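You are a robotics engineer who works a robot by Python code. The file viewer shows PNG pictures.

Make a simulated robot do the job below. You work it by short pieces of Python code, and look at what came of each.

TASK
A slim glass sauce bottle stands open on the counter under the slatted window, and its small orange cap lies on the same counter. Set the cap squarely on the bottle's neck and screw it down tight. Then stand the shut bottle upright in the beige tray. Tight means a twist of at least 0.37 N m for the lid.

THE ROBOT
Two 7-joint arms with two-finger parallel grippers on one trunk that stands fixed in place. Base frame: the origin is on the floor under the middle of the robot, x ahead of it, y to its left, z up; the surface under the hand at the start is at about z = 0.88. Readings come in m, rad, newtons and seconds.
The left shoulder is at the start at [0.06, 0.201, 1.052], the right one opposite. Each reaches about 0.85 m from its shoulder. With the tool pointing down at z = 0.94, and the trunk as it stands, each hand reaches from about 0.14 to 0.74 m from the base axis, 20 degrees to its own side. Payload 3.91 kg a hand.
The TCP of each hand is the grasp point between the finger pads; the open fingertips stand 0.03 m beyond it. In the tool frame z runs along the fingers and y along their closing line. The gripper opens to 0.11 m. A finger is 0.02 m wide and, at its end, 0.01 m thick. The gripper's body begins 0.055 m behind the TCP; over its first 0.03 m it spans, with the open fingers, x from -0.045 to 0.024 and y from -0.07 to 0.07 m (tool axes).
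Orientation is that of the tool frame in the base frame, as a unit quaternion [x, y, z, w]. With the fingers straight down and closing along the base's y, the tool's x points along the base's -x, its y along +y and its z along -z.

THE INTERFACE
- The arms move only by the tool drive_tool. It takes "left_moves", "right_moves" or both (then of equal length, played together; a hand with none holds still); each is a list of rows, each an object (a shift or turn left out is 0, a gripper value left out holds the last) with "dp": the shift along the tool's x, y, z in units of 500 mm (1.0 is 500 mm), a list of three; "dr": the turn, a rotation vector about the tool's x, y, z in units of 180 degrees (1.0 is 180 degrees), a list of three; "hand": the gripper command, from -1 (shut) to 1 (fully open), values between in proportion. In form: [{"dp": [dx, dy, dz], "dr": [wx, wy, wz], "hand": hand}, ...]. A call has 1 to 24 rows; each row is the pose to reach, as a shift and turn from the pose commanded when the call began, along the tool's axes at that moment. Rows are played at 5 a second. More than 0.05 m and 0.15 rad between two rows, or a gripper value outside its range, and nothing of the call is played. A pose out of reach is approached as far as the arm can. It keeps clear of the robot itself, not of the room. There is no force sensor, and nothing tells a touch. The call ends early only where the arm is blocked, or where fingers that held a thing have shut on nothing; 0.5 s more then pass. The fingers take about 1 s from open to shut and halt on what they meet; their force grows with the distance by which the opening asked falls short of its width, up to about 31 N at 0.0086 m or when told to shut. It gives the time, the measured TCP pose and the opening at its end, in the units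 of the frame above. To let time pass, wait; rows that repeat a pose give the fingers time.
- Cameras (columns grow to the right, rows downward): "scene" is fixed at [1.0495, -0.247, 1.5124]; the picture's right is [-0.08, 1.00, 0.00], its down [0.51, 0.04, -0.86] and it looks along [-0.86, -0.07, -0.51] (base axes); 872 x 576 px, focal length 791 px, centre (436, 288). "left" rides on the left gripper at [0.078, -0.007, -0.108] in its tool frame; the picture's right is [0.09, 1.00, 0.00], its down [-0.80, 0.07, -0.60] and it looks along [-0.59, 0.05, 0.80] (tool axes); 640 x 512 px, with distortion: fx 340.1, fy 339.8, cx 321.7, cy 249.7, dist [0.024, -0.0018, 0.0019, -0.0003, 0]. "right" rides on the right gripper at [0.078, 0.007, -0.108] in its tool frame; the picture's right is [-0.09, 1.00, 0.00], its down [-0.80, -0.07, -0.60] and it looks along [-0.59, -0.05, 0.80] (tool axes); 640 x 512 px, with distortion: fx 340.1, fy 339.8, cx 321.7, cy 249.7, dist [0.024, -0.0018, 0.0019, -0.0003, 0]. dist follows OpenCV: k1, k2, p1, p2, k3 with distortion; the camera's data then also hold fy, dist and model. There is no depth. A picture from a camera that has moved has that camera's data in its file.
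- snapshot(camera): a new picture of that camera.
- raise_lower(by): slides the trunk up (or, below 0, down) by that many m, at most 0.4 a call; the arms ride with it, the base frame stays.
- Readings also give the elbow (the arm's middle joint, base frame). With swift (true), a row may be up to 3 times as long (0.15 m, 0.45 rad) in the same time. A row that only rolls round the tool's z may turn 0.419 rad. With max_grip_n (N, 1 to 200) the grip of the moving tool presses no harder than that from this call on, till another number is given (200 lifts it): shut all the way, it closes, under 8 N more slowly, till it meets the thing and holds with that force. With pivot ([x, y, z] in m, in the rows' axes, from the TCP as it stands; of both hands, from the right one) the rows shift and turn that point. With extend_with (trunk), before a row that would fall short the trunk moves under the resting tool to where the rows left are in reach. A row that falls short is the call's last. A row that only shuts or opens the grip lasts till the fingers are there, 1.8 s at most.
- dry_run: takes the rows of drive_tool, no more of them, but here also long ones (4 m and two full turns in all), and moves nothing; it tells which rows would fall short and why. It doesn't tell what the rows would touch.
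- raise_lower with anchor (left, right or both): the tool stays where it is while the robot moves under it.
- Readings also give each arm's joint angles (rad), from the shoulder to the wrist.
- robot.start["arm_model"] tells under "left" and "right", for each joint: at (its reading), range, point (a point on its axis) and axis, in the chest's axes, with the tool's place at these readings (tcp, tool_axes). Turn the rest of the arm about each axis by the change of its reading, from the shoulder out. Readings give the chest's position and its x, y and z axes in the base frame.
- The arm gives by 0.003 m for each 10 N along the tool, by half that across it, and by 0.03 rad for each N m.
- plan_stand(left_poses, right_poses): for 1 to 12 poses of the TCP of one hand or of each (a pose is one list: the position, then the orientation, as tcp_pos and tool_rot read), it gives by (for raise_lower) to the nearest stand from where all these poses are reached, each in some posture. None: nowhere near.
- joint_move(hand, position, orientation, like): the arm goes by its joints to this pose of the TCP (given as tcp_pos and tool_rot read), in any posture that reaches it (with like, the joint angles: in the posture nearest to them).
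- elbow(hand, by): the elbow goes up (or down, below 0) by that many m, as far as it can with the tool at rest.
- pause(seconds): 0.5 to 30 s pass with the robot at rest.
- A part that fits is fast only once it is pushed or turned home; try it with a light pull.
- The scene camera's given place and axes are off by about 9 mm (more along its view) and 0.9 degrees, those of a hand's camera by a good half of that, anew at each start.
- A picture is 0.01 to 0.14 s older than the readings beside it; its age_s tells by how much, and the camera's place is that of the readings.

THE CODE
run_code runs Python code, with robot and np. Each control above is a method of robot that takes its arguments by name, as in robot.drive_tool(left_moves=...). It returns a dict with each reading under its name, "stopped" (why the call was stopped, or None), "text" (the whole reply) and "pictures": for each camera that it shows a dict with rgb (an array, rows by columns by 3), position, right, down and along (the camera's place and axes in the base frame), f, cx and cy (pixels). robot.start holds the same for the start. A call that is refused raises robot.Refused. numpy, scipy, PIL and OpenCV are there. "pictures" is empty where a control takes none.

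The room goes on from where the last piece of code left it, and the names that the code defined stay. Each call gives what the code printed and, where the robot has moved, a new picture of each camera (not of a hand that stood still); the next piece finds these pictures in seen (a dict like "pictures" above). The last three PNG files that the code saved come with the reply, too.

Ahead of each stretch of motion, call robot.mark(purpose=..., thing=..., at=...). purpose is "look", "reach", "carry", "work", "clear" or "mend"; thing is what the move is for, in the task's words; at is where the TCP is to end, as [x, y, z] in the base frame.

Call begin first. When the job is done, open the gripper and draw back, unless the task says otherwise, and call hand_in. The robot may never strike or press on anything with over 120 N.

Request:
begin()

```text
The code runs in /workdir/runs/start0.
time: 0.0
left_tcp_pos: [0.3747, -0.0408, 1.2887]
left_tool_rot: [-0.001, 1.0, 0.001, -0.001]
left_opening: 0.1098
left_joint angles: [-0.956, 0.579, -0.164, 0.836, -0.164, 1.984, 0.759]
left_elbow: [0.1643, 0.1582, 1.3701]
right_tcp_pos: [0.336, -0.3891, 1.2941]
right_tool_rot: [0.0, 1.0, 0.0, -0.001]
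right_opening: 0.1101
right_joint angles: [0.016, 0.0, -0.063, 1.084, -0.386, 2.0, -0.25]
right_elbow: [0.061, -0.3158, 1.3694]
trunk travel left (down, up): [-0.496, 0.094]
chest position: [0.0012, -0.0006, 1.0513]
chest axes: [[1.0, 0.0, -0.0012], [0.0, 1.0, 0.001], [0.0012, -0.001, 1.0]]
at 0 s; pictures: scene, right, left
```

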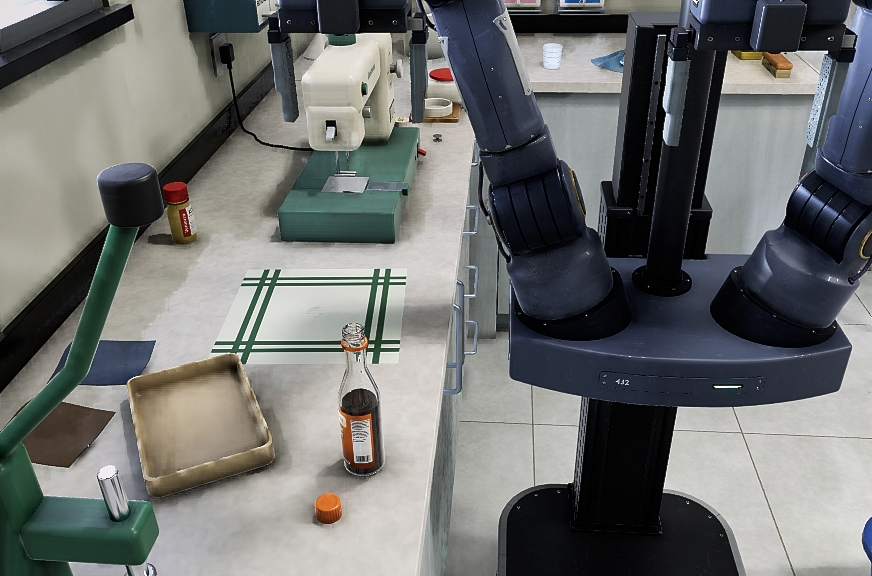

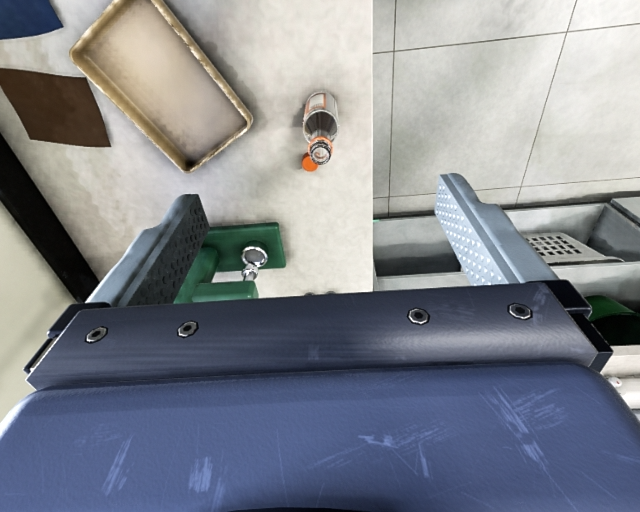

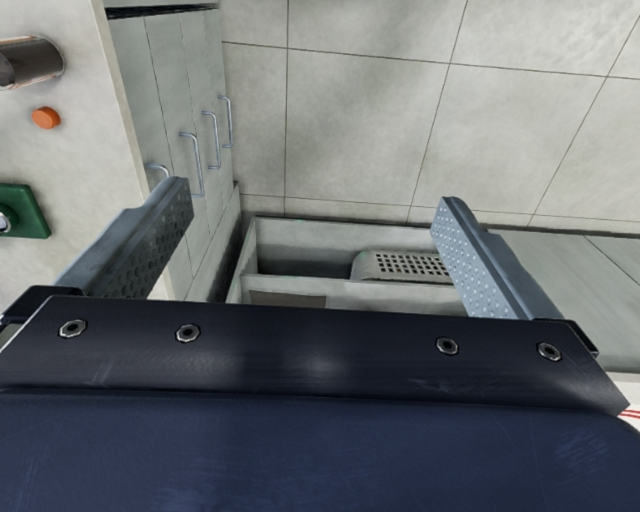

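```python
import json, cv2
from PIL import Image
S=robot.start
print(S.keys())
for k,v in S.items():
    if k not in('pictures','text'): print(k, v)
for c,p in S['pictures'].items():
    print(c,{k:v for k,v in p.items() if k!='rgb'})
    Image.fromarray(p['rgb']).save(f'start_{c}.png')
def crop(rgb,x0,y0,x1,y1,s,name):
    im=Image.fromarray(rgb[y0:y1,x0:x1]).resize(((x1-x0)*s,(y1-y0)*s),Image.BICUBIC); im.save(name)
crop(S['pictures']['scene']['rgb'],290,310,410,540,5,'a.png')
crop(S['pictures']['right']['rgb'],280,80,360,180,10,'b.png')
crop(S['pictures']['left']['rgb'],0,20,120,140,8,'c.png')
```

```text
dict_keys(['stopped', 'text', 'time', 'left_tcp_pos', 'left_tool_rot', 'left_opening', 'left_joint angles', 'left_elbow', 'right_tcp_pos', 'right_tool_rot', 'right_opening', 'right_joint angles', 'right_elbow', 'trunk travel left (down, up)', 'chest position', 'chest axes', 'pictures', 'arm_model'])
stopped None
time 0.0
left_tcp_pos [0.3747, -0.0408, 1.2887]
left_tool_rot [-0.001, 1.0, 0.001, -0.001]
left_opening 0.1098
left_joint angles [-0.956, 0.579, -0.164, 0.836, -0.164, 1.984, 0.759]
left_elbow [0.1643, 0.1582, 1.3701]
right_tcp_pos [0.336, -0.3891, 1.2941]
right_tool_rot [0.0, 1.0, 0.0, -0.001]
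right_opening 0.1101
right_joint angles [0.016, 0.0, -0.063, 1.084, -0.386, 2.0, -0.25]
right_elbow [0.061, -0.3158, 1.3694]
trunk travel left (down, up) [-0.496, 0.094]
chest position [0.0012, -0.0006, 1.0513]
chest axes [[1.0, 0.0, -0.0012], [0.0, 1.0, 0.001], [0.0012, -0.001, 1.0]]
arm_model {'left': {'at': [-0.95661, 0.57893, -0.16476, 0.83584, -0.16371, 1.98392, 0.75992], 'range': [[-2.25147, 2.25147], [-1.46608, 2.05949], [-2.56563, 2.56563], [0.03491, 2.6529], [-2.86234, 2.86234], [-2.00713, 2.00713], [-3.00197, 3.00197]], 'point': [[0.0589, 0.1471, -0.151], [0.0587, 0.2025, 0.0001], [0.0905, 0.1891, 0.0954], [0.1649, 0.1578, 0.3179], [0.2311, 0.0949, 0.3581], [0.3718, -0.0389, 0.4436], [0.3719, -0.039, 0.3736]], 'axis': [[-0.0012, 0.3439, 0.939], [0.8176, 0.5411, -0.1971], [-0.3141, 0.1321, -0.9402], [0.7273, 0.67, -0.1489], [-0.6633, 0.6305, -0.4031], [0.6889, 0.7249, 0.0002], [-0.0015, 0.0011, 1.0]], 'slides': [False, False, False, False, False, False, False], 'tcp': [0.3721, -0.0391, 0.2386], 'tool_axes': [[-1.0, 0.0, -0.0015], [0.0, 1.0, -0.0011], [0.0015, -0.0011, -1.0]]}, 'right': {'at': [0.01571, 0.00035, -0.06301, 1.08333, -0.38502, 1.99945, -0.25028], 'range': [[-2.25147, 2.25147], [-1.46608, 2.05949], [-2.56563, 2.56563], [0.03491, 2.6529], [-2.86234, 2.86234], [-2.00713, 2.00713], [-3.00197, 3.00197]], 'point': [[0.0589, -0.1453, -0.1507], [0.0587, -0.2003, 0.0005], [0.0586, -0.235, 0.0958], [0.0584, -0.3159, 0.3181], [0.1463, -0.3384, 0.3598], [0.3331, -0.3862, 0.4483], [0.3332, -0.3863, 0.3783]], 'axis': [[0.0012, 0.342, -0.9397], [0.0152, 0.9396, 0.3419], [-0.0008, -0.342, 0.9397], [0.0782, 0.9368, 0.341], [0.8805, -0.2253, 0.4172], [0.2481, 0.9687, -0.0004], [0.0016, -0.0008, -1.0]], 'slides': [False, False, False, False, False, False, False], 'tcp':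 [0.3334, -0.3864, 0.2433], 'tool_axes': [[-1.0, 0.0005, -0.0016], [0.0005, 1.0, -0.0008], [0.0016, -0.0008, -1.0]]}}
scene {'position': array([ 1.0495, -0.247 ,  1.5124]), 'right': array([-0.0844,  0.9964,  0.    ]), 'down': array([ 0.5103,  0.0432, -0.8589]), 'along': array([-0.8558, -0.0725, -0.5122]), 'f': 791.3, 'cx': 436.0, 'cy': 288.0, 'age_s': 0.072}
right {'position': array([ 0.2586, -0.3812,  1.4023]), 'right': array([0.0875, 0.9962, 0.0013]), 'down': array([ 0.8021, -0.0712,  0.593 ]), 'along': array([ 0.5908, -0.0509, -0.8052]), 'f': 340.1, 'cx': 321.7, 'cy': 249.7, 'fy': 339.8, 'dist': array([ 0.024 , -0.0018,  0.0019, -0.0003,  0.    ]), 'model': 'radial', 'age_s': 0.035}
left {'position': array([ 0.2972, -0.0483,  1.3995]), 'right': array([-0.089 ,  0.996 ,  0.0016]), 'down': array([0.8024, 0.0708, 0.5927]), 'along': array([ 0.5902,  0.0541, -0.8054]), 'f': 340.1, 'cx': 321.7, 'cy': 249.7, 'fy': 339.8, 'dist': array([ 0.024 , -0.0018,  0.0019, -0.0003,  0.    ]), 'model': 'radial', 'age_s': 0.034}
at 0 s; pictures: a.png, b.png, c.png
```

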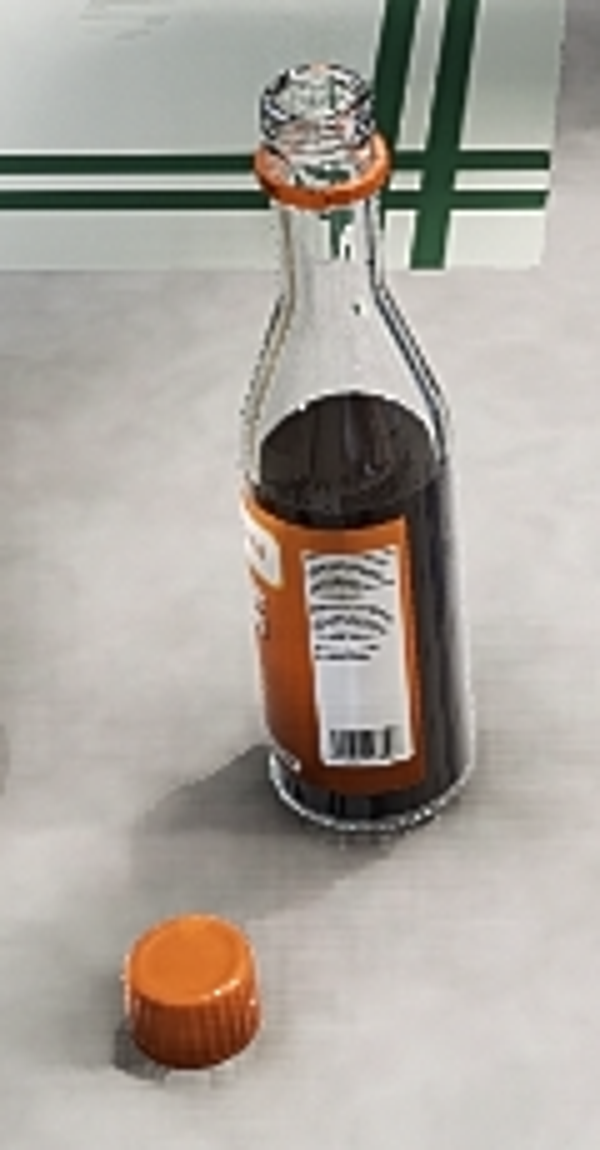

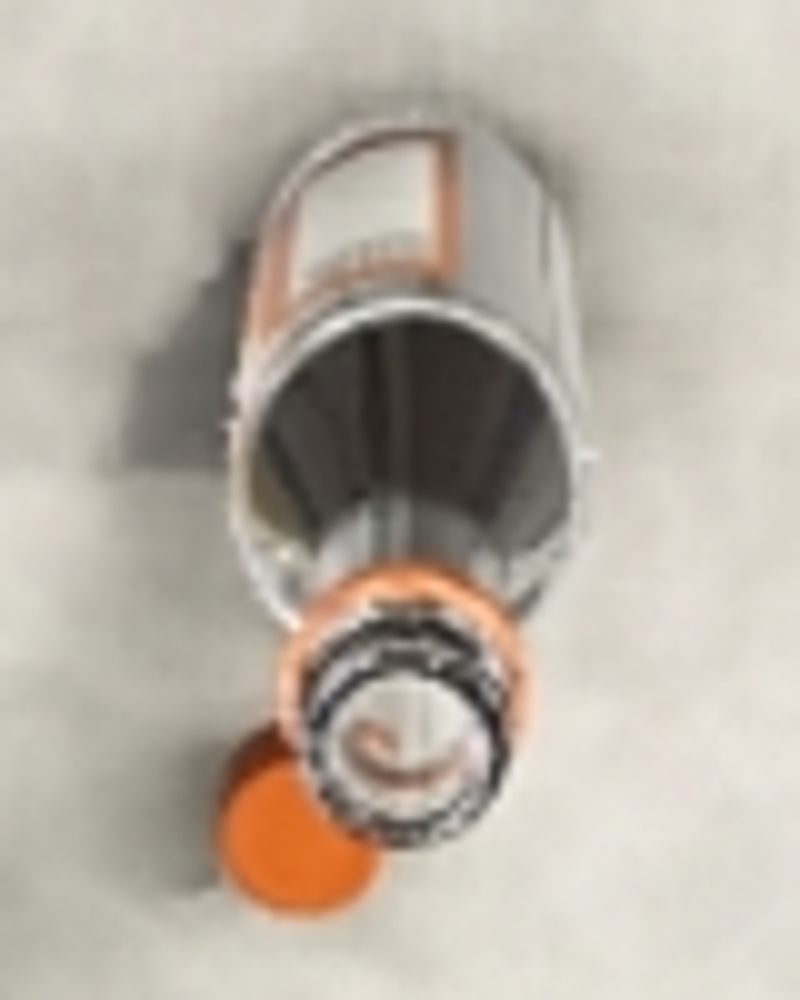

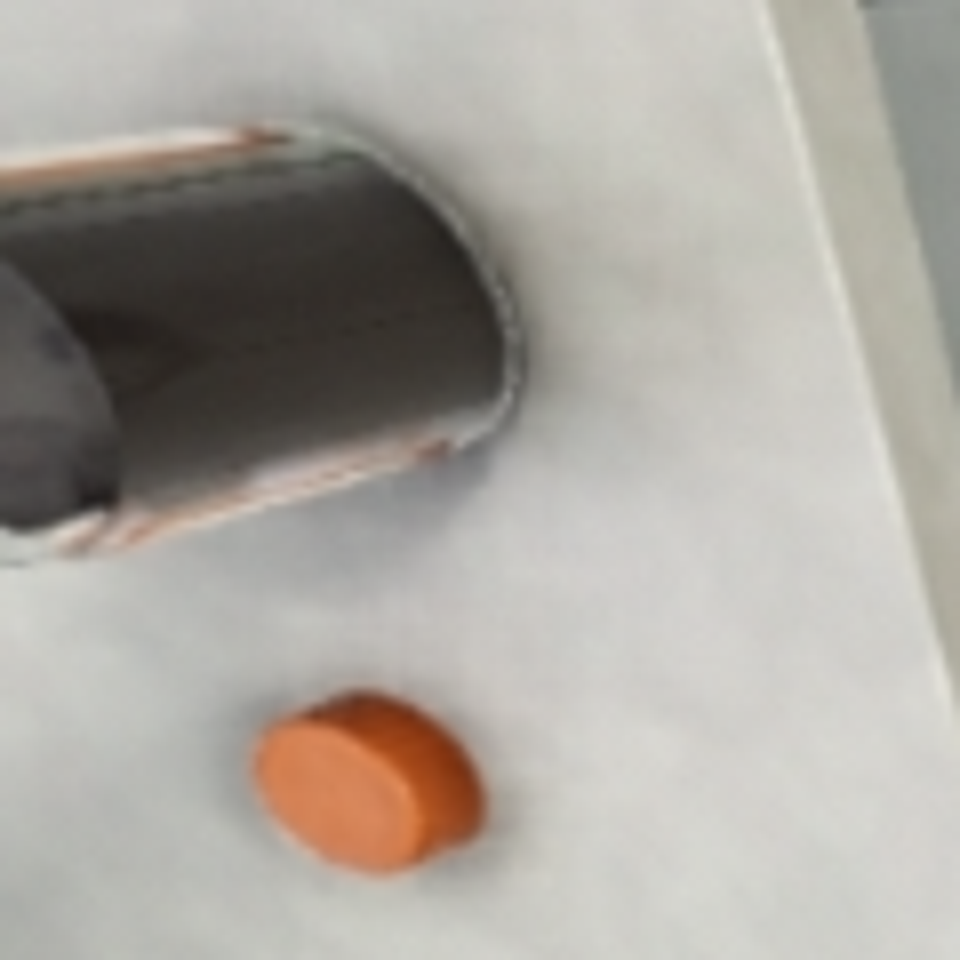

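```python
from scipy.spatial.transform import Rotation as Rot
from scipy.optimize import least_squares
np.set_printoptions(precision=4,suppress=True,linewidth=150)
def ray(p,u,v):
    if 'dist' in p:
        K=np.array([[p['f'],0,p['cx']],[0,p['fy'],p['cy']],[0,0,1.]])
        x,y=cv2.undistortPoints(np.array([[[u,v]]],float),K,np.array(p['dist'],float))[0,0]
    else: x,y=(u-p['cx'])/p['f'],(v-p['cy'])/p['f']
    d=np.array(p['right'])*x+np.array(p['down'])*y+np.array(p['along'])
    return np.array(p['position'],float),d/np.linalg.norm(d)
def proj(p,P):
    P=np.atleast_2d(P)-p['position']
    z=P@p['along'];x=P@p['right']/z;y=P@p['down']/z
    if 'dist' in p:
        k1,k2,p1,p2,k3=p['dist'];r=x*x+y*y;k=1+k1*r+k2*r*r+k3*r**3
        x,y=x*k+2*p1*x*y+p2*(r+2*x*x),y*k+p1*(r+2*y*y)+2*p2*x*y
    return np.c_[x*p['f']+p['cx'],y*p.get('fy',p['f'])+p['cy']]
def tri(rs):
    A=np.zeros((3,3));b=np.zeros(3)
    for o,d in rs:
        M=np.eye(3)-np.outer(d,d);A+=M;b+=M@o
    P=np.linalg.solve(A,b)
    return P,[round(float(np.linalg.norm(np.cross(P-o,d))),4) for o,d in rs]
def onz(p,u,v,z):
    o,d=ray(p,u,v);return o+d*(z-o[2])/d[2]
P0=S['pictures'];sc,rc,lc=P0['scene'],P0['right'],P0['left']
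def px(x0,y0,s,u,v): return x0+u/s-0.5,y0+v/s-0.5
cs=ray(sc,*px(290,310,5,190,958));cr=ray(rc,*px(280,80,10,300,840));cl=ray(lc,*px(0,20,8,337,795))
print('cap top',tri([cs,cr,cl]),tri([cr,cl]),tri([cs,cr]))
ns=ray(sc,*px(290,310,5,317,96));nr=ray(rc,*px(280,80,10,405,748))
print('neck top',tri([ns,nr]))
ns=ray(sc,*px(290,310,5,322,165));nr=ray(rc,*px(280,80,10,405,682))
print('ring',tri([ns,nr]))
for z in(0.87,0.88,0.89): print(z,onz(sc,*px(290,310,5,372,765),z), onz(rc,*px(280,80,10,415,265),z))
# tray corners
for a,b in [((128,380),(70,53)),((146,482),(187,171)),((273,449),(253,122))]:
    print(tri([ray(sc,*a),ray(rc,*b)]))
print(onz(sc,238,352,0.905))
```

```text
cap top (array([ 0.4649, -0.4159,  0.9018]), [0.0068, 0.0049, 0.0072]) (array([ 0.4621, -0.4171,  0.9087]), [0.0047, 0.0047]) (array([ 0.4621, -0.4144,  0.8945]), [0.0032, 0.0032])
neck top (array([ 0.3859, -0.3911,  1.0625]), [0.0026, 0.0026])
ring (array([ 0.3853, -0.3911,  1.0449]), [0.0026, 0.0026])
0.87 [ 0.376  -0.3878  0.87  ] [ 0.3857 -0.3927  0.87  ]
0.88 [ 0.3865 -0.3856  0.88  ] [ 0.3833 -0.3925  0.88  ]
0.89 [ 0.397  -0.3834  0.89  ] [ 0.3809 -0.3923  0.89  ]
(array([ 0.2889, -0.701 ,  0.903 ]), [0.0006, 0.0006])
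(array([ 0.4564, -0.609 ,  0.8998]), [0.0, 0.0])
(array([ 0.392 , -0.4896,  0.8977]), [0.0019, 0.0019])
[ 0.221  -0.5794  0.905 ]
at 0 s; pictures: none, as the robot has not moved
```

```python
crop(sc['rgb'],0,130,480,576,3,'a.png')
crop(rc['rgb'],0,0,400,320,4,'b.png')
crop(sc['rgb'],200,0,872,420,2,'c.png')
```

```text
at 0 s; pictures: a.png, b.png, c.png
```

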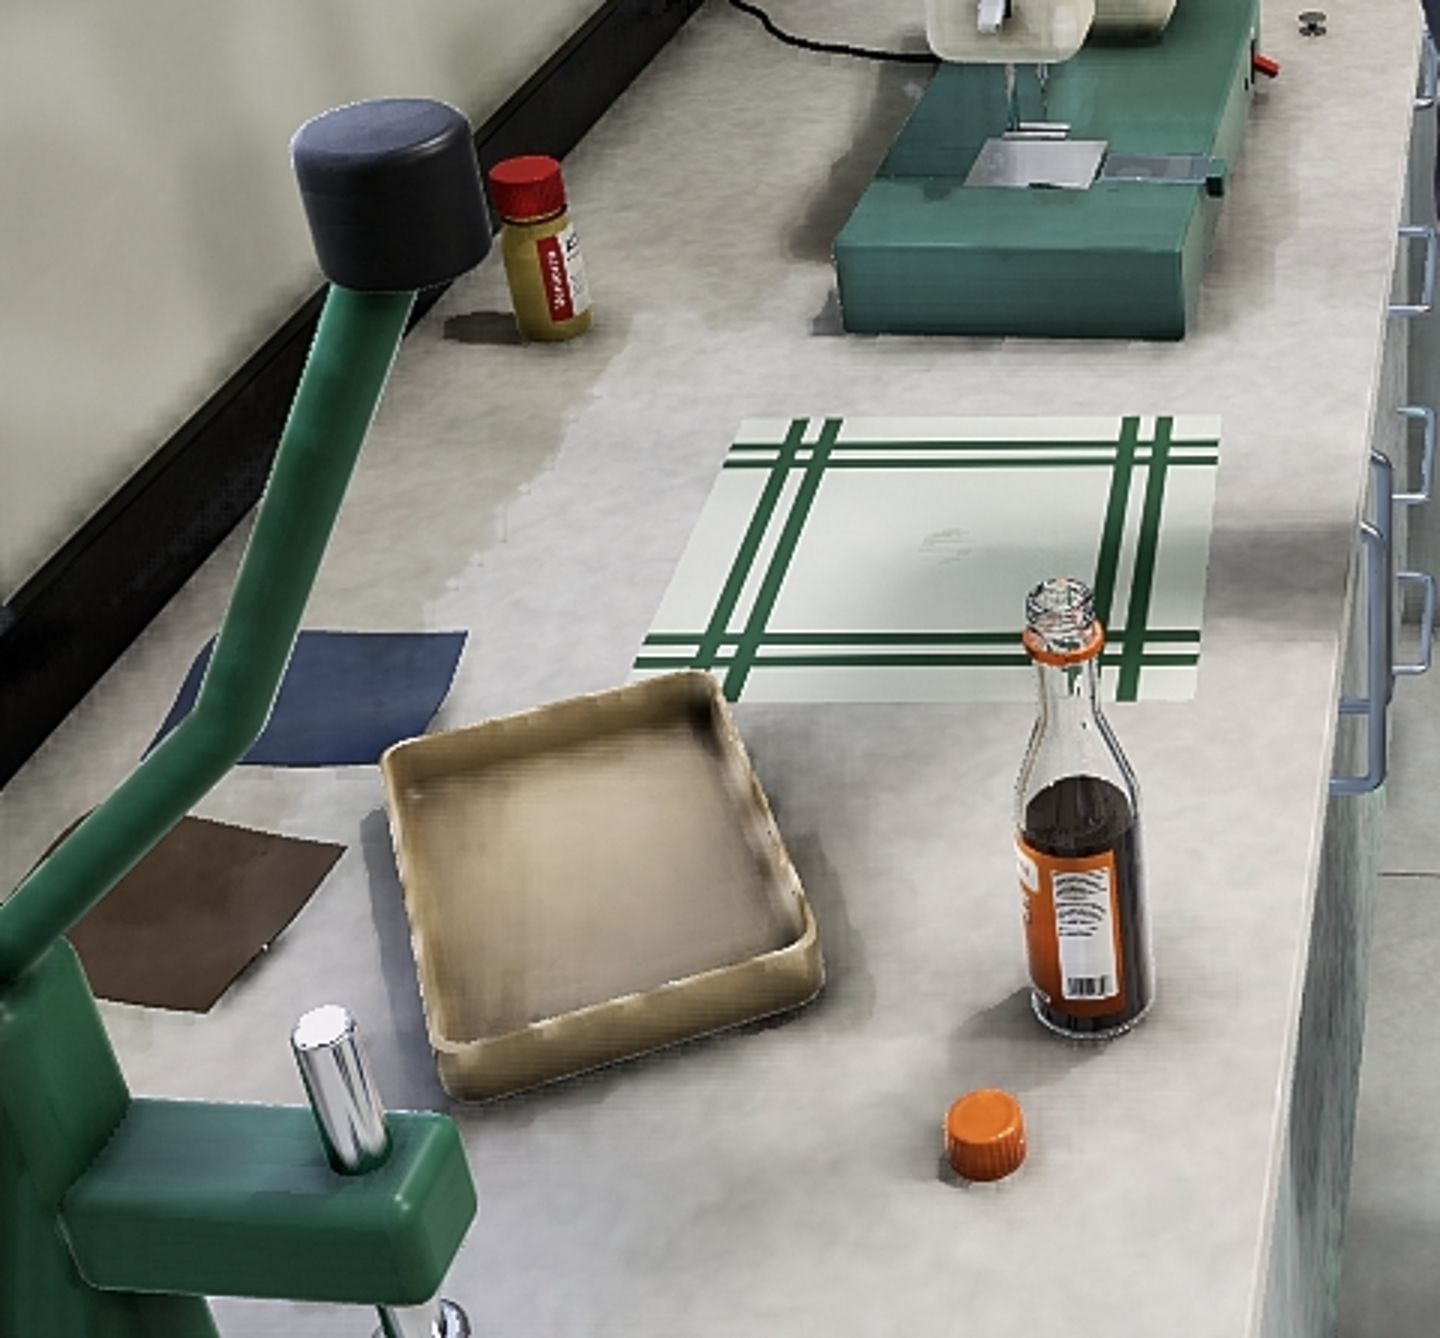

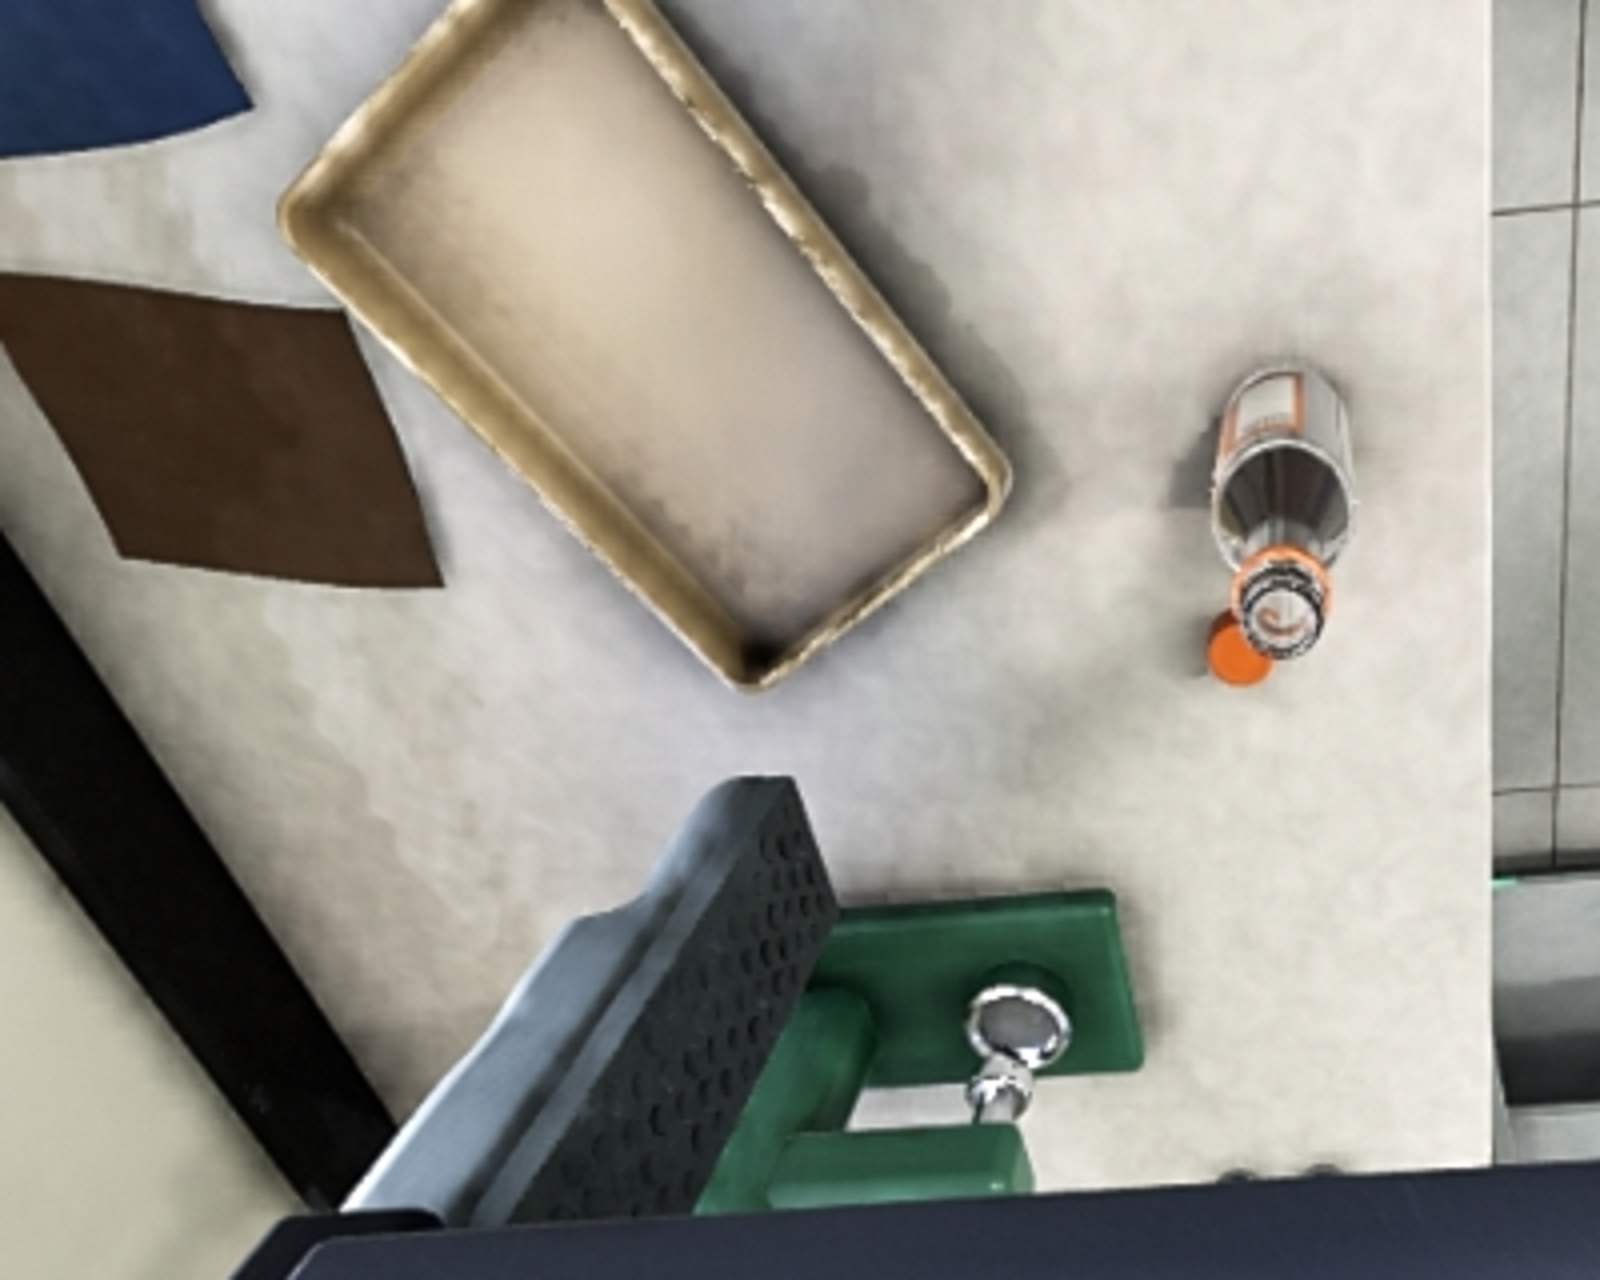

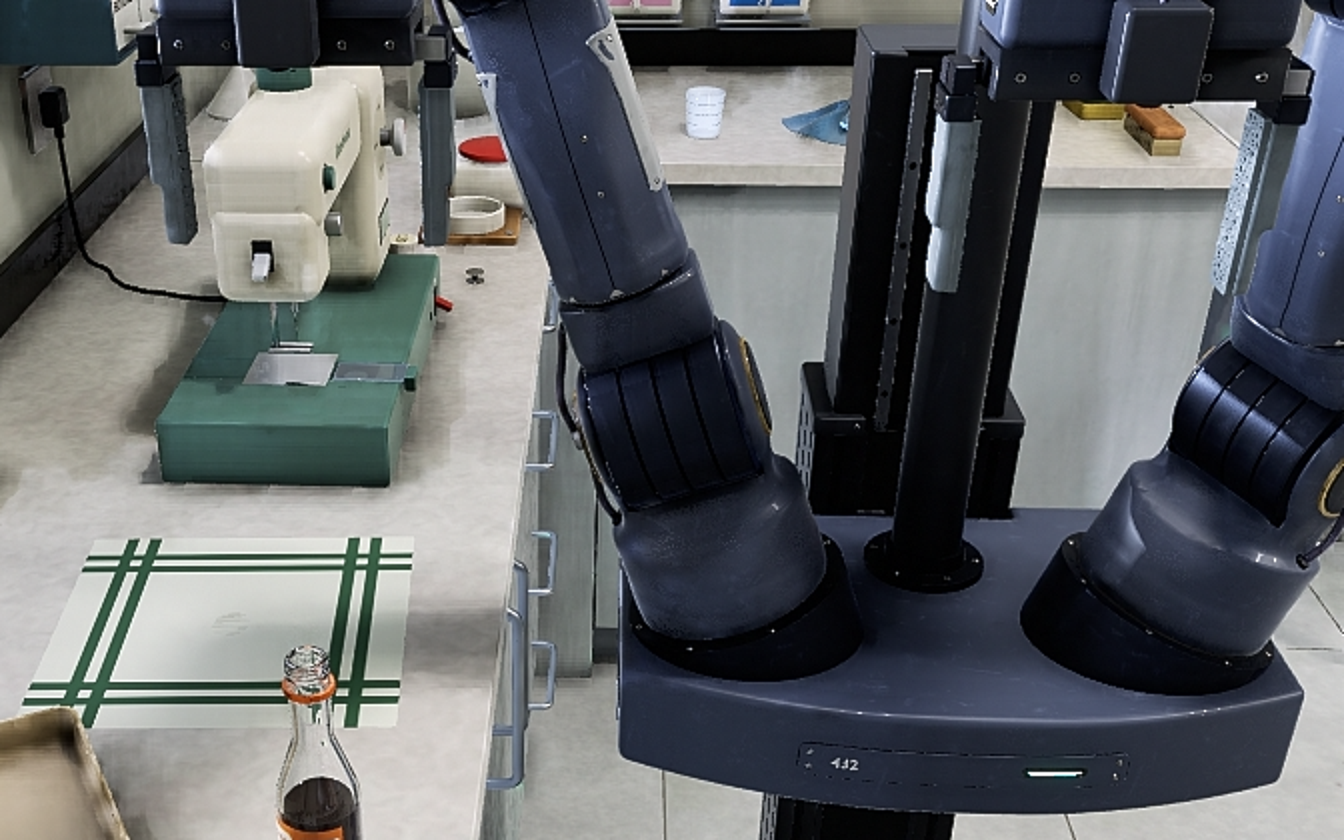

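```python
for uv in[(278,222),(286,267),(210,227),(254,256)]: print('press base',onz(rc,*uv,0.90))
for uv in[(372,10),(373,280)]: print('edge',onz(rc,*uv,0.88))
def onx(p,u,v,x):
    o,d=ray(p,u,v);return o+d*(x-o[0])/d[0]
for uv in[(130,170),(160,200),(108,470),(155,510),(10,440)]: print('press',onx(sc,*uv,0.68))
# bottle profile (scene)
for (ul,ur,v) in[(260,377,100),(253,392,165),(278,382,270),(243,452,430),(247,465,520),(268,478,765)]:
    a=onx(sc,*px(290,310,5,(ul+ur)/2,v),0.385);dist=(a-sc['position'])@sc['along']
    print(a,(ur-ul)/5*dist/sc['f'])
a=onx(sc,*px(290,310,5,190,958),0.463);print(a,(262-125)/5*((a-sc['position'])@sc['along'])/sc['f'])

def Rz(a): return Rot.from_euler('z',a,degrees=True)
DOWN=Rot.from_quat([0,1,0,0])
def Rdown(yaw): return Rz(yaw)*DOWN
def Rside(head,pitch): # camera below, fingers toward heading, pitched down
    return Rz(head)*Rot.from_euler('y',-(90-pitch),degrees=True)*DOWN
cmd={h:(np.array(S[h+'_tcp_pos']),Rot.from_quat(S[h+'_tool_rot'])) for h in('left','right')}
def rows(h,poses,base=None):
    p0,R0=base or cmd[h];out=[]
    for q in poses:
        p,R=q[0],q[1]
        r={'dp':(R0.inv().apply(np.array(p)-p0)/0.5).tolist(),'dr':((R0.inv()*R).as_rotvec()/np.pi).tolist()}
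        if len(q)>2 and q[2] is not None: r['hand']=float(q[2])
        out.append(r)
    return out
B=np.array([0.385,-0.391,0.88])
RL=Rside(-70,12);print(RL.as_matrix())
dL=RL.apply([0,0,1])
gl=B+[0,0,0.06]-0.008*dL
r=robot.dry_run(left_moves=rows('left',[(gl-0.13*dL+[0,0,0.1],Rside(-60,30)),(gl-0.12*dL,RL),(gl-0.12*dL,RL),(gl,RL),(gl,RL)]),
   right_moves=rows('right',[([0.42,-0.41,1.2],Rdown(80)),([0.468,-0.417,1.12],Rdown(155)),([0.463,-0.415,0.914],Rdown(155)),([0.463,-0.415,1.11],Rdown(155)),([0.385,-0.391,1.09],Rdown(155))]))
print(r['text'])
```

```text
press base [ 0.5611 -0.483   0.9   ]
press base [ 0.6619 -0.4842  0.9   ]
press base [ 0.5608 -0.6025  0.9   ]
press base [ 0.6305 -0.5394  0.9   ]
edge [ 0.2766 -0.3191  0.88  ]
edge [ 0.7276 -0.3167  0.88  ]
press [ 0.68   -0.4378  1.3546]
press [ 0.68   -0.4248  1.3381]
press [ 0.68   -0.4968  1.1396]
press [ 0.68   -0.4712  1.1047]
press [ 0.68   -0.5585  1.1611]
[ 0.385  -0.3884  1.0609] 0.02395789391025
[ 0.385  -0.3884  1.0448] 0.02875374356653397
[ 0.385  -0.3883  1.018 ] 0.021874190674714158
[ 0.385  -0.3867  0.9754] 0.045103382814589504
[ 0.385  -0.3861  0.9505] 0.047746752087102946
[ 0.385  -0.3857  0.8786] 0.04794795970652564
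[ 0.463  -0.4109  0.8954] 0.028733557118321772
[[-0.0711  0.9397  0.3345]
 [ 0.1954  0.342  -0.9192]
 [-0.9781 -0.     -0.2079]]
every row is in reach
at 0 s; pictures: scene
```

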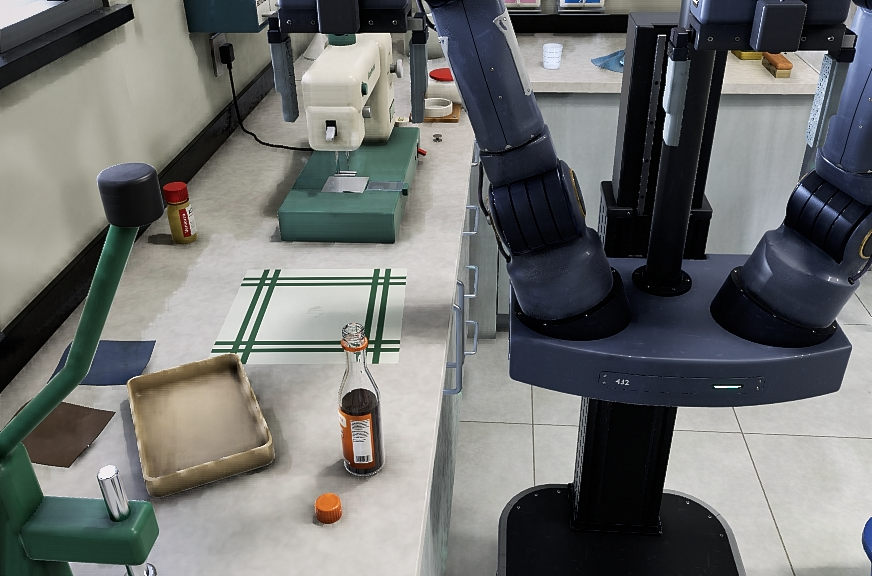

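```python
print('head corner',tri([ray(sc,149,502),ray(rc,254,281.5)]))
print('base corner',tri([ray(lc,29,185),ray(rc,278,222.5)]),tri([ray(lc,48,238),ray(rc,285,267)]))
for x in(0.60,0.62):
  for uv in[(128,172),(134,220),(160,200),(108,470),(155,510),(10,440)]: print('press',onx(sc,*uv,x))
AM=S['arm_model']
def fk(h,q,chest=None):
    m=AM[h];R=np.eye(3);t=np.zeros(3);pts=[]
    for i in range(7):
        a=np.array(m['axis'][i]);a=a/np.linalg.norm(a);p=np.array(m['point'][i])
        pts.append(R@p+t)
        Ri=Rot.from_rotvec(a*(q[i]-m['at'][i])).as_matrix()
        t=t+R@(p-Ri@p);R=R@Ri
    c=np.array(S['chest position'] if chest is None else chest)
    return R@np.array(m['tcp'])+t+c, Rot.from_matrix(R@np.array(m['tool_axes']).T), np.array(pts)+c
def ik_path(h,q,poses):
    q=np.array(q,float);lo,hi=np.array(AM[h]['range']).T;out=[]
    for P in poses:
        p,R=P[0],P[1];q0=q.copy()
        def f(x):
            a,b,_=fk(h,x);return np.r_[(a-p)*10,(b*R.inv()).as_rotvec()*3,(x-q0)*0.1]
        q=least_squares(f,np.clip(q,lo+.031,hi-.031),bounds=(lo+.03,hi-.03)).x;out.append(q)
    return np.array(out)
from scipy.spatial.transform import Slerp
def seg(p0,R0,p1,R1,n,ctrl=None):
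    rv=(R1*R0.inv()).as_rotvec();out=[]
    for i in range(1,n+1):
        s=i/n
        p=(1-s)*np.array(p0)+s*np.array(p1) if ctrl is None else (1-s)**2*np.array(p0)+2*s*(1-s)*np.array(ctrl)+s*s*np.array(p1)
        out.append((p,Rot.from_rotvec(rv*s)*R0))
    return out
pl=seg(*cmd['left'],gl-0.12*dL,RL,14)+seg(gl-0.12*dL,RL,gl,RL,3)
for q in ik_path('left',S['left_joint angles'],pl): print(q,fk('left',q)[2][3],fk('left',q)[2][5])
pr=seg(*cmd['right'],[0.463,-0.415,1.1],Rdown(155),10)+seg([0.463,-0.415,1.1],Rdown(155),[0.463,-0.415,0.914],Rdown(155),3)
for q in ik_path('right',S['right_joint angles'],pr): print(q,fk('right',q)[2][3],fk('right',q)[2][5])
```

```text
head corner (array([ 0.5945, -0.5197,  1.0175]), [0.0071, 0.0071])
base corner (array([ 0.5721, -0.4851,  0.8955]), [0.0063, 0.0063]) (array([ 0.6678, -0.4866,  0.9034]), [0.0069, 0.0069])
press [ 0.6    -0.4807  1.319 ]
press [ 0.6    -0.4835  1.2852]
press [ 0.6    -0.4632  1.3003]
press [ 0.6    -0.5509  1.0589]
press [ 0.6    -0.5197  1.0165]
press [ 0.6    -0.626   1.0851]
press [ 0.62   -0.4703  1.3276]
press [ 0.62   -0.473   1.2953]
press [ 0.62   -0.4536  1.3097]
press [ 0.62   -0.5374  1.0791]
press [ 0.62   -0.5076  1.0385]
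press [ 0.62   -0.6091  1.1041]
[-0.9819  0.5204 -0.1446  1.0088 -0.1829  1.782   0.7419] [0.1529 0.1714 1.375 ] [ 0.3561 -0.0453  1.4698]
[-1.002   0.4671 -0.1251  1.1703 -0.2047  1.5809  0.7222] [0.1415 0.1852 1.379 ] [ 0.3381 -0.0482  1.4436]
[-1.0161  0.4263 -0.1071  1.3174 -0.2284  1.3814  0.702 ] [0.1331 0.1961 1.3814] [ 0.3215 -0.0502  1.4154]
[-1.0254  0.398  -0.0914  1.4529 -0.2553  1.1808  0.6827] [0.1275 0.2038 1.3826] [ 0.3065 -0.0516  1.3851]
[-1.0314  0.3831 -0.0792  1.5776 -0.2877  0.9771  0.6661] [0.1244 0.2078 1.3832] [ 0.2933 -0.0527  1.3529]
[-1.0365  0.3834 -0.0731  1.6915 -0.3293  0.7689  0.656 ] [0.1239 0.2074 1.3833] [ 0.2821 -0.0536  1.3189]
[-1.0472  0.4011 -0.0809  1.7933 -0.3861  0.5548  0.6586] [0.1255 0.2015 1.383 ] [ 0.273  -0.0546  1.2834]
[-1.0818  0.4394 -0.1256  1.8811 -0.46    0.3313  0.68  ] [0.1271 0.1878 1.3824] [ 0.2663 -0.056   1.2465]
[-1.1718  0.506  -0.2464  1.9523 -0.5064  0.0885  0.6895] [0.1231 0.1617 1.381 ] [ 0.2619 -0.058   1.2086]
[-1.2614  0.6046 -0.3726  2.0045 -0.4673 -0.1659  0.6269] [0.118  0.1256 1.3756] [ 0.2597 -0.0609  1.1696]
[-1.292   0.7206 -0.4286  2.0345 -0.4157 -0.4096  0.544 ] [0.1209 0.0878 1.3637] [ 0.2598 -0.0649  1.1298]
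[-1.2873  0.8464 -0.4423  2.0394 -0.3796 -0.6376  0.4659] [0.1304 0.0506 1.3454] [ 0.2621 -0.0701  1.0897]
[-1.2665  0.9781 -0.4378  2.0177 -0.3584 -0.8454  0.3926] [0.1436 0.0156 1.3208] [ 0.2668 -0.0767  1.0495]
[-1.2393  1.1113 -0.4272  1.9695 -0.3508 -1.0284  0.3228] [ 0.1582 -0.0156  1.2908] [ 0.2736 -0.085   1.0094]
[-1.2342  1.1844 -0.4075  1.8241 -0.3325 -0.9537  0.3437] [ 0.163  -0.0319  1.2728] [ 0.2869 -0.1216  1.0009]
[-1.2247  1.2603 -0.3907  1.6684 -0.3226 -0.8728  0.3656] [ 0.1688 -0.047   1.2526] [ 0.3003 -0.1584  0.9926]
[-1.2105  1.3409 -0.3756  1.4999 -0.321  -0.7853  0.3893] [ 0.1757 -0.0609  1.2297] [ 0.3137 -0.1951  0.9843]
[ 0.0386  0.0225 -0.0772  1.122  -0.3709  1.9345 -0.5296] [ 0.0671 -0.3167  1.3692] [ 0.3491 -0.3915  1.4797]
[ 0.0593  0.0418 -0.0837  1.1625 -0.3595  1.8698 -0.8017] [ 0.0736 -0.3172  1.3689] [ 0.3618 -0.394   1.4603]
[ 0.0825  0.0652 -0.0856  1.1968 -0.3497  1.8075 -1.0737] [ 0.0814 -0.318   1.3681] [ 0.3745 -0.3966  1.4409]
[ 0.1083  0.0924 -0.0826  1.2252 -0.3418  1.7475 -1.3454] [ 0.0905 -0.3192  1.3669] [ 0.3871 -0.3991  1.4215]
[ 0.1369  0.1232 -0.0744  1.2479 -0.3358  1.6903 -1.6163] [ 0.1006 -0.3209  1.3651] [ 0.3998 -0.4017  1.4021]
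[ 0.1679  0.1574 -0.0609  1.265  -0.3322  1.6359 -1.8859] [ 0.1117 -0.3234  1.3625] [ 0.4124 -0.4043  1.3827]
[ 0.2011  0.1947 -0.0419  1.2765 -0.3316  1.5846 -2.1539] [ 0.1236 -0.3266  1.359 ] [ 0.425  -0.4069  1.3632]
[ 0.236   0.2349 -0.0176  1.2826 -0.3346  1.5367 -2.4199] [ 0.136  -0.3306  1.3545] [ 0.4377 -0.4095  1.3438]
[ 0.2722  0.2781  0.0115  1.2833 -0.3417  1.4926 -2.6836] [ 0.1489 -0.3355  1.3488] [ 0.4503 -0.4122  1.3244]
[ 0.3089  0.324   0.045   1.2785 -0.3536  1.4525 -2.9449] [ 0.162  -0.3412  1.3418] [ 0.463  -0.4148  1.305 ]
[ 0.3468  0.3639  0.0301  1.4116 -0.3582  1.2728 -2.9342] [ 0.1727 -0.3473  1.3348] [ 0.4631 -0.415   1.2431]
[ 0.3815  0.4333  0.0138  1.5066 -0.3727  1.1018 -2.921 ] [ 0.1913 -0.3554  1.3222] [ 0.4631 -0.415   1.1811]
[ 0.4129  0.5292 -0.005   1.5646 -0.3945  0.9415 -2.9048] [ 0.2159 -0.365   1.3028] [ 0.4631 -0.415   1.1191]
at 0 s; pictures: none, as the robot has not moved
```

```python
LOG=[]
def hv(w): return 2*w/0.11-1
def show(r):
    print('t',r['time'],'stopped',r['stopped'],'chest',r['chest position'])
    for h in('left','right'):
        p=np.array(r[h+'_tcp_pos']);R=Rot.from_quat(r[h+'_tool_rot'])
        print(h,p,'err',p-cmd[h][0],'roterr',(R*cmd[h][1].inv()).as_rotvec(),'open',r[h+'_opening'],'q',r[h+'_joint angles'])
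def go(left=None,right=None,**kw):
    a={}
    if left: a['left_moves']=rows('left',left)
    if right: a['right_moves']=rows('right',right)
    r=robot.drive_tool(**a,**kw)
    if left: cmd['left']=(np.array(left[-1][0]),left[-1][1])
    if right: cmd['right']=(np.array(right[-1][0]),right[-1][1])
    LOG.append(r);show(r)
    if r['stopped']: print(r['text'])
    return r
RL=Rside(-77,12);dL=RL.apply([0,0,1])
gl=B+[0,0,0.066]-0.008*dL
preL=gl-0.13*dL
PL=seg(*cmd['left'],preL,RL,20,ctrl=[0.37,-0.17,1.08])
PR=seg(*cmd['right'],[0.463,-0.415,1.11],Rdown(155),20,ctrl=[0.42,-0.405,1.17])
PR=[(p,R,hv(0.11-0.055*(i+1)/20)) for i,(p,R) in enumerate(PR)]
print(robot.dry_run(left_moves=rows('left',PL),right_moves=rows('right',PR))['text'])
robot.mark(purpose='reach',thing='orange cap',at=[0.463,-0.415,0.914])
r1=go(left=PL[:10],right=PR[:10])
print(r1['text'])
```

```text
every row is in reach
t 3.5 stopped None chest [0.0012, -0.0005, 1.0513]
left [ 0.3683 -0.1604  1.1074] err [ 0.001  -0.0003  0.0016] roterr [-0.0018 -0.0005  0.0044] open 0.1098 q [-0.963, 0.428, -0.042, 1.824, -0.309, 0.466, 0.524]
right [ 0.4092 -0.4015  1.1867] err [-0.0005  0.002   0.0007] roterr [ 0.0061 -0.0044 -0.0044] open 0.0818 q [0.136, 0.138, -0.08, 1.262, -0.328, 1.656, -1.607]
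time: 3.5
left_tcp_pos: [0.3683, -0.1604, 1.1074]
left_tool_rot: [0.267, 0.897, -0.218, 0.275]
left_opening: 0.1098
left_joint angles: [-0.963, 0.428, -0.042, 1.824, -0.309, 0.466, 0.524]
left_elbow: [0.141, 0.1972, 1.3779]
right_tcp_pos: [0.4092, -0.4015, 1.1867]
right_tool_rot: [-0.624, 0.781, 0.001, 0.003]
right_opening: 0.0818
right_joint angles: [0.136, 0.138, -0.08, 1.262, -0.328, 1.656, -1.607]
right_elbow: [0.1048, -0.3209, 1.3651]
left joints allow a turn about the tool's z of: [4.189, -3.491]
right joints allow a turn about the tool's z of: [4.712, -1.396]
trunk travel left (down, up): [-0.496, 0.094]
chest position: [0.0012, -0.0005, 1.0513]
chest axes: [[1.0, 0.0, -0.0013], [0.0, 1.0, 0.001], [0.0013, -0.001, 1.0]]
at 3 s; pictures: scene, right, left
```

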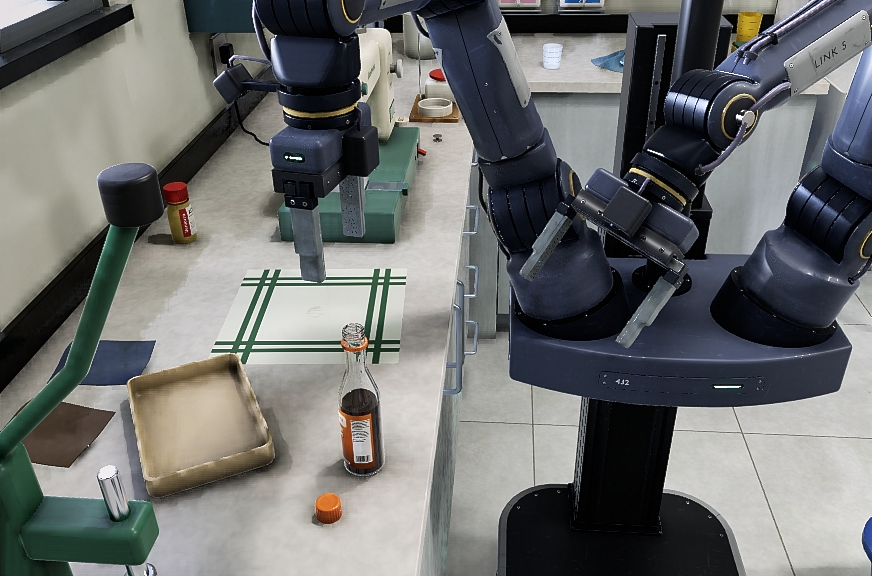

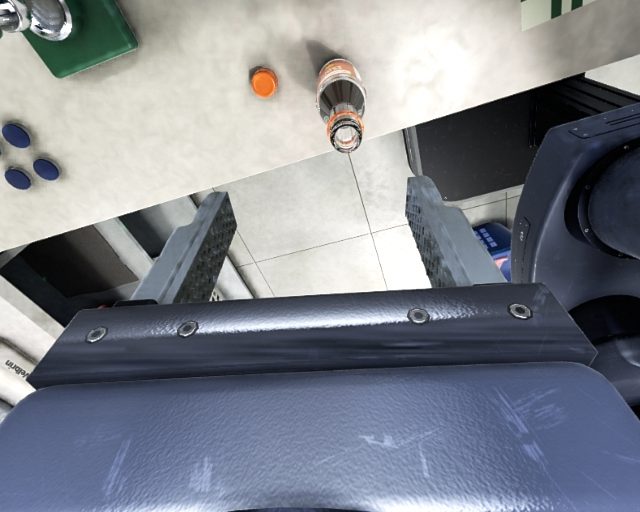

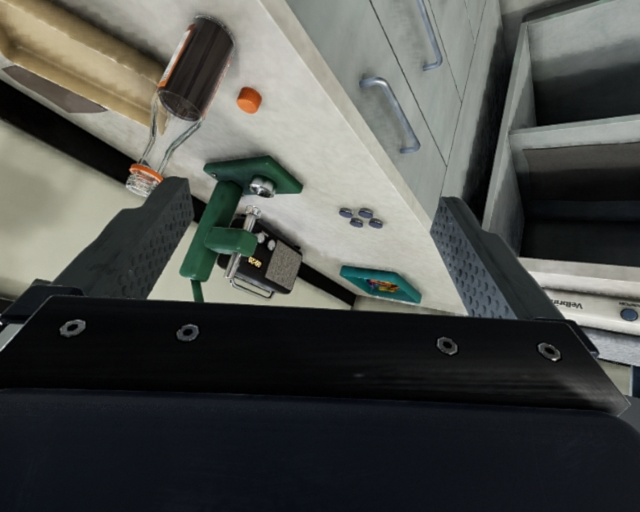

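```python
V=[dict(P0),dict(seen)];RD=[S,r1]
r2=go(left=PL[10:],right=PR[10:])
```

```text
t 5.9 stopped None chest [0.0019, -0.0007, 1.0515]
left [ 0.3538 -0.2602  0.9749] err [-0.0008 -0.0007  0.0002] roterr [-0.0049  0.001  -0.002 ] open 0.1098 q [-0.831, 0.997, -0.079, 1.96, -0.628, -0.906, 0.103]
right [ 0.4623 -0.4145  1.1108] err [-0.0007  0.0005  0.0008] roterr [0.0043 0.0011 0.0031] open 0.055 q [0.293, 0.309, 0.044, 1.264, -0.353, 1.484, -2.943]
at 6 s; pictures: scene, right, left
```

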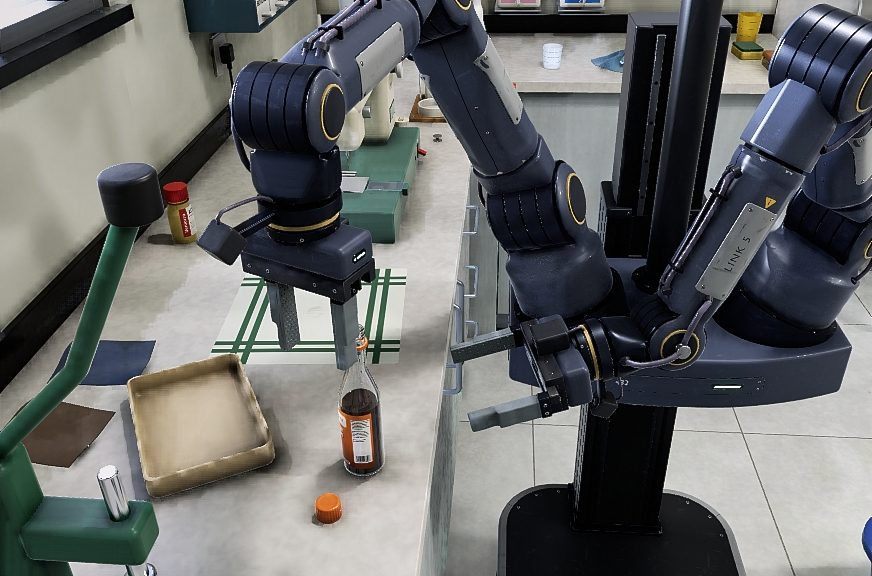

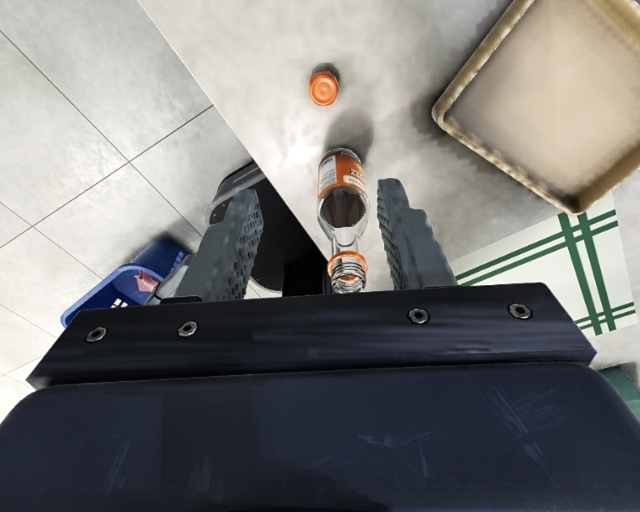

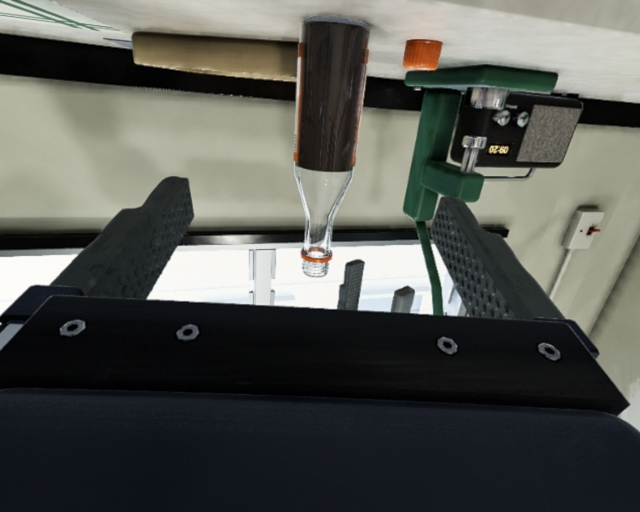

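```python
V.append(dict(seen));RD.append(r2)
from PIL import ImageDraw
def tile(items,name,half=24,s=10,cols=3,marks=None):
    n=len(items);W=2*half*s
    im=Image.new('RGB',(W*cols,W*((n+cols-1)//cols)))
    for k,(vi,c,u,v) in enumerate(items):
        x0,y0=int(round(u))-half,int(round(v))-half
        t=Image.fromarray(V[vi][c]['rgb']).crop((x0,y0,x0+2*half,y0+2*half)).resize((W,W),Image.BICUBIC)
        d=ImageDraw.Draw(t);d.text((3,3),f'{vi} {c} {x0},{y0}',fill=(0,0,255))
        if marks:
            for (a,b) in marks[k]:
                X,Y=(a-x0+.5)*s,(b-y0+.5)*s;d.ellipse((X-1.2,Y-1.2,X+1.2,Y+1.2),fill=(0,255,0))
        im.paste(t,((k%cols)*W,(k//cols)*W))
    im.save(name)
capv=[(0,'scene',328,508),(0,'right',310,162),(0,'left',46,117),(1,'right',264,82),(1,'left',249,99),(2,'right',323,88),(2,'left',422,54)]
ringv=[(0,'scene',354,338),(0,'right',320,150),(1,'right',345,130),(1,'left',143,180),(2,'right',347,272),(2,'left',316,260)]
tile(capv,'a.png');tile(ringv,'b.png',half=26)
```

```text
at 6 s; pictures: a.png, b.png
```

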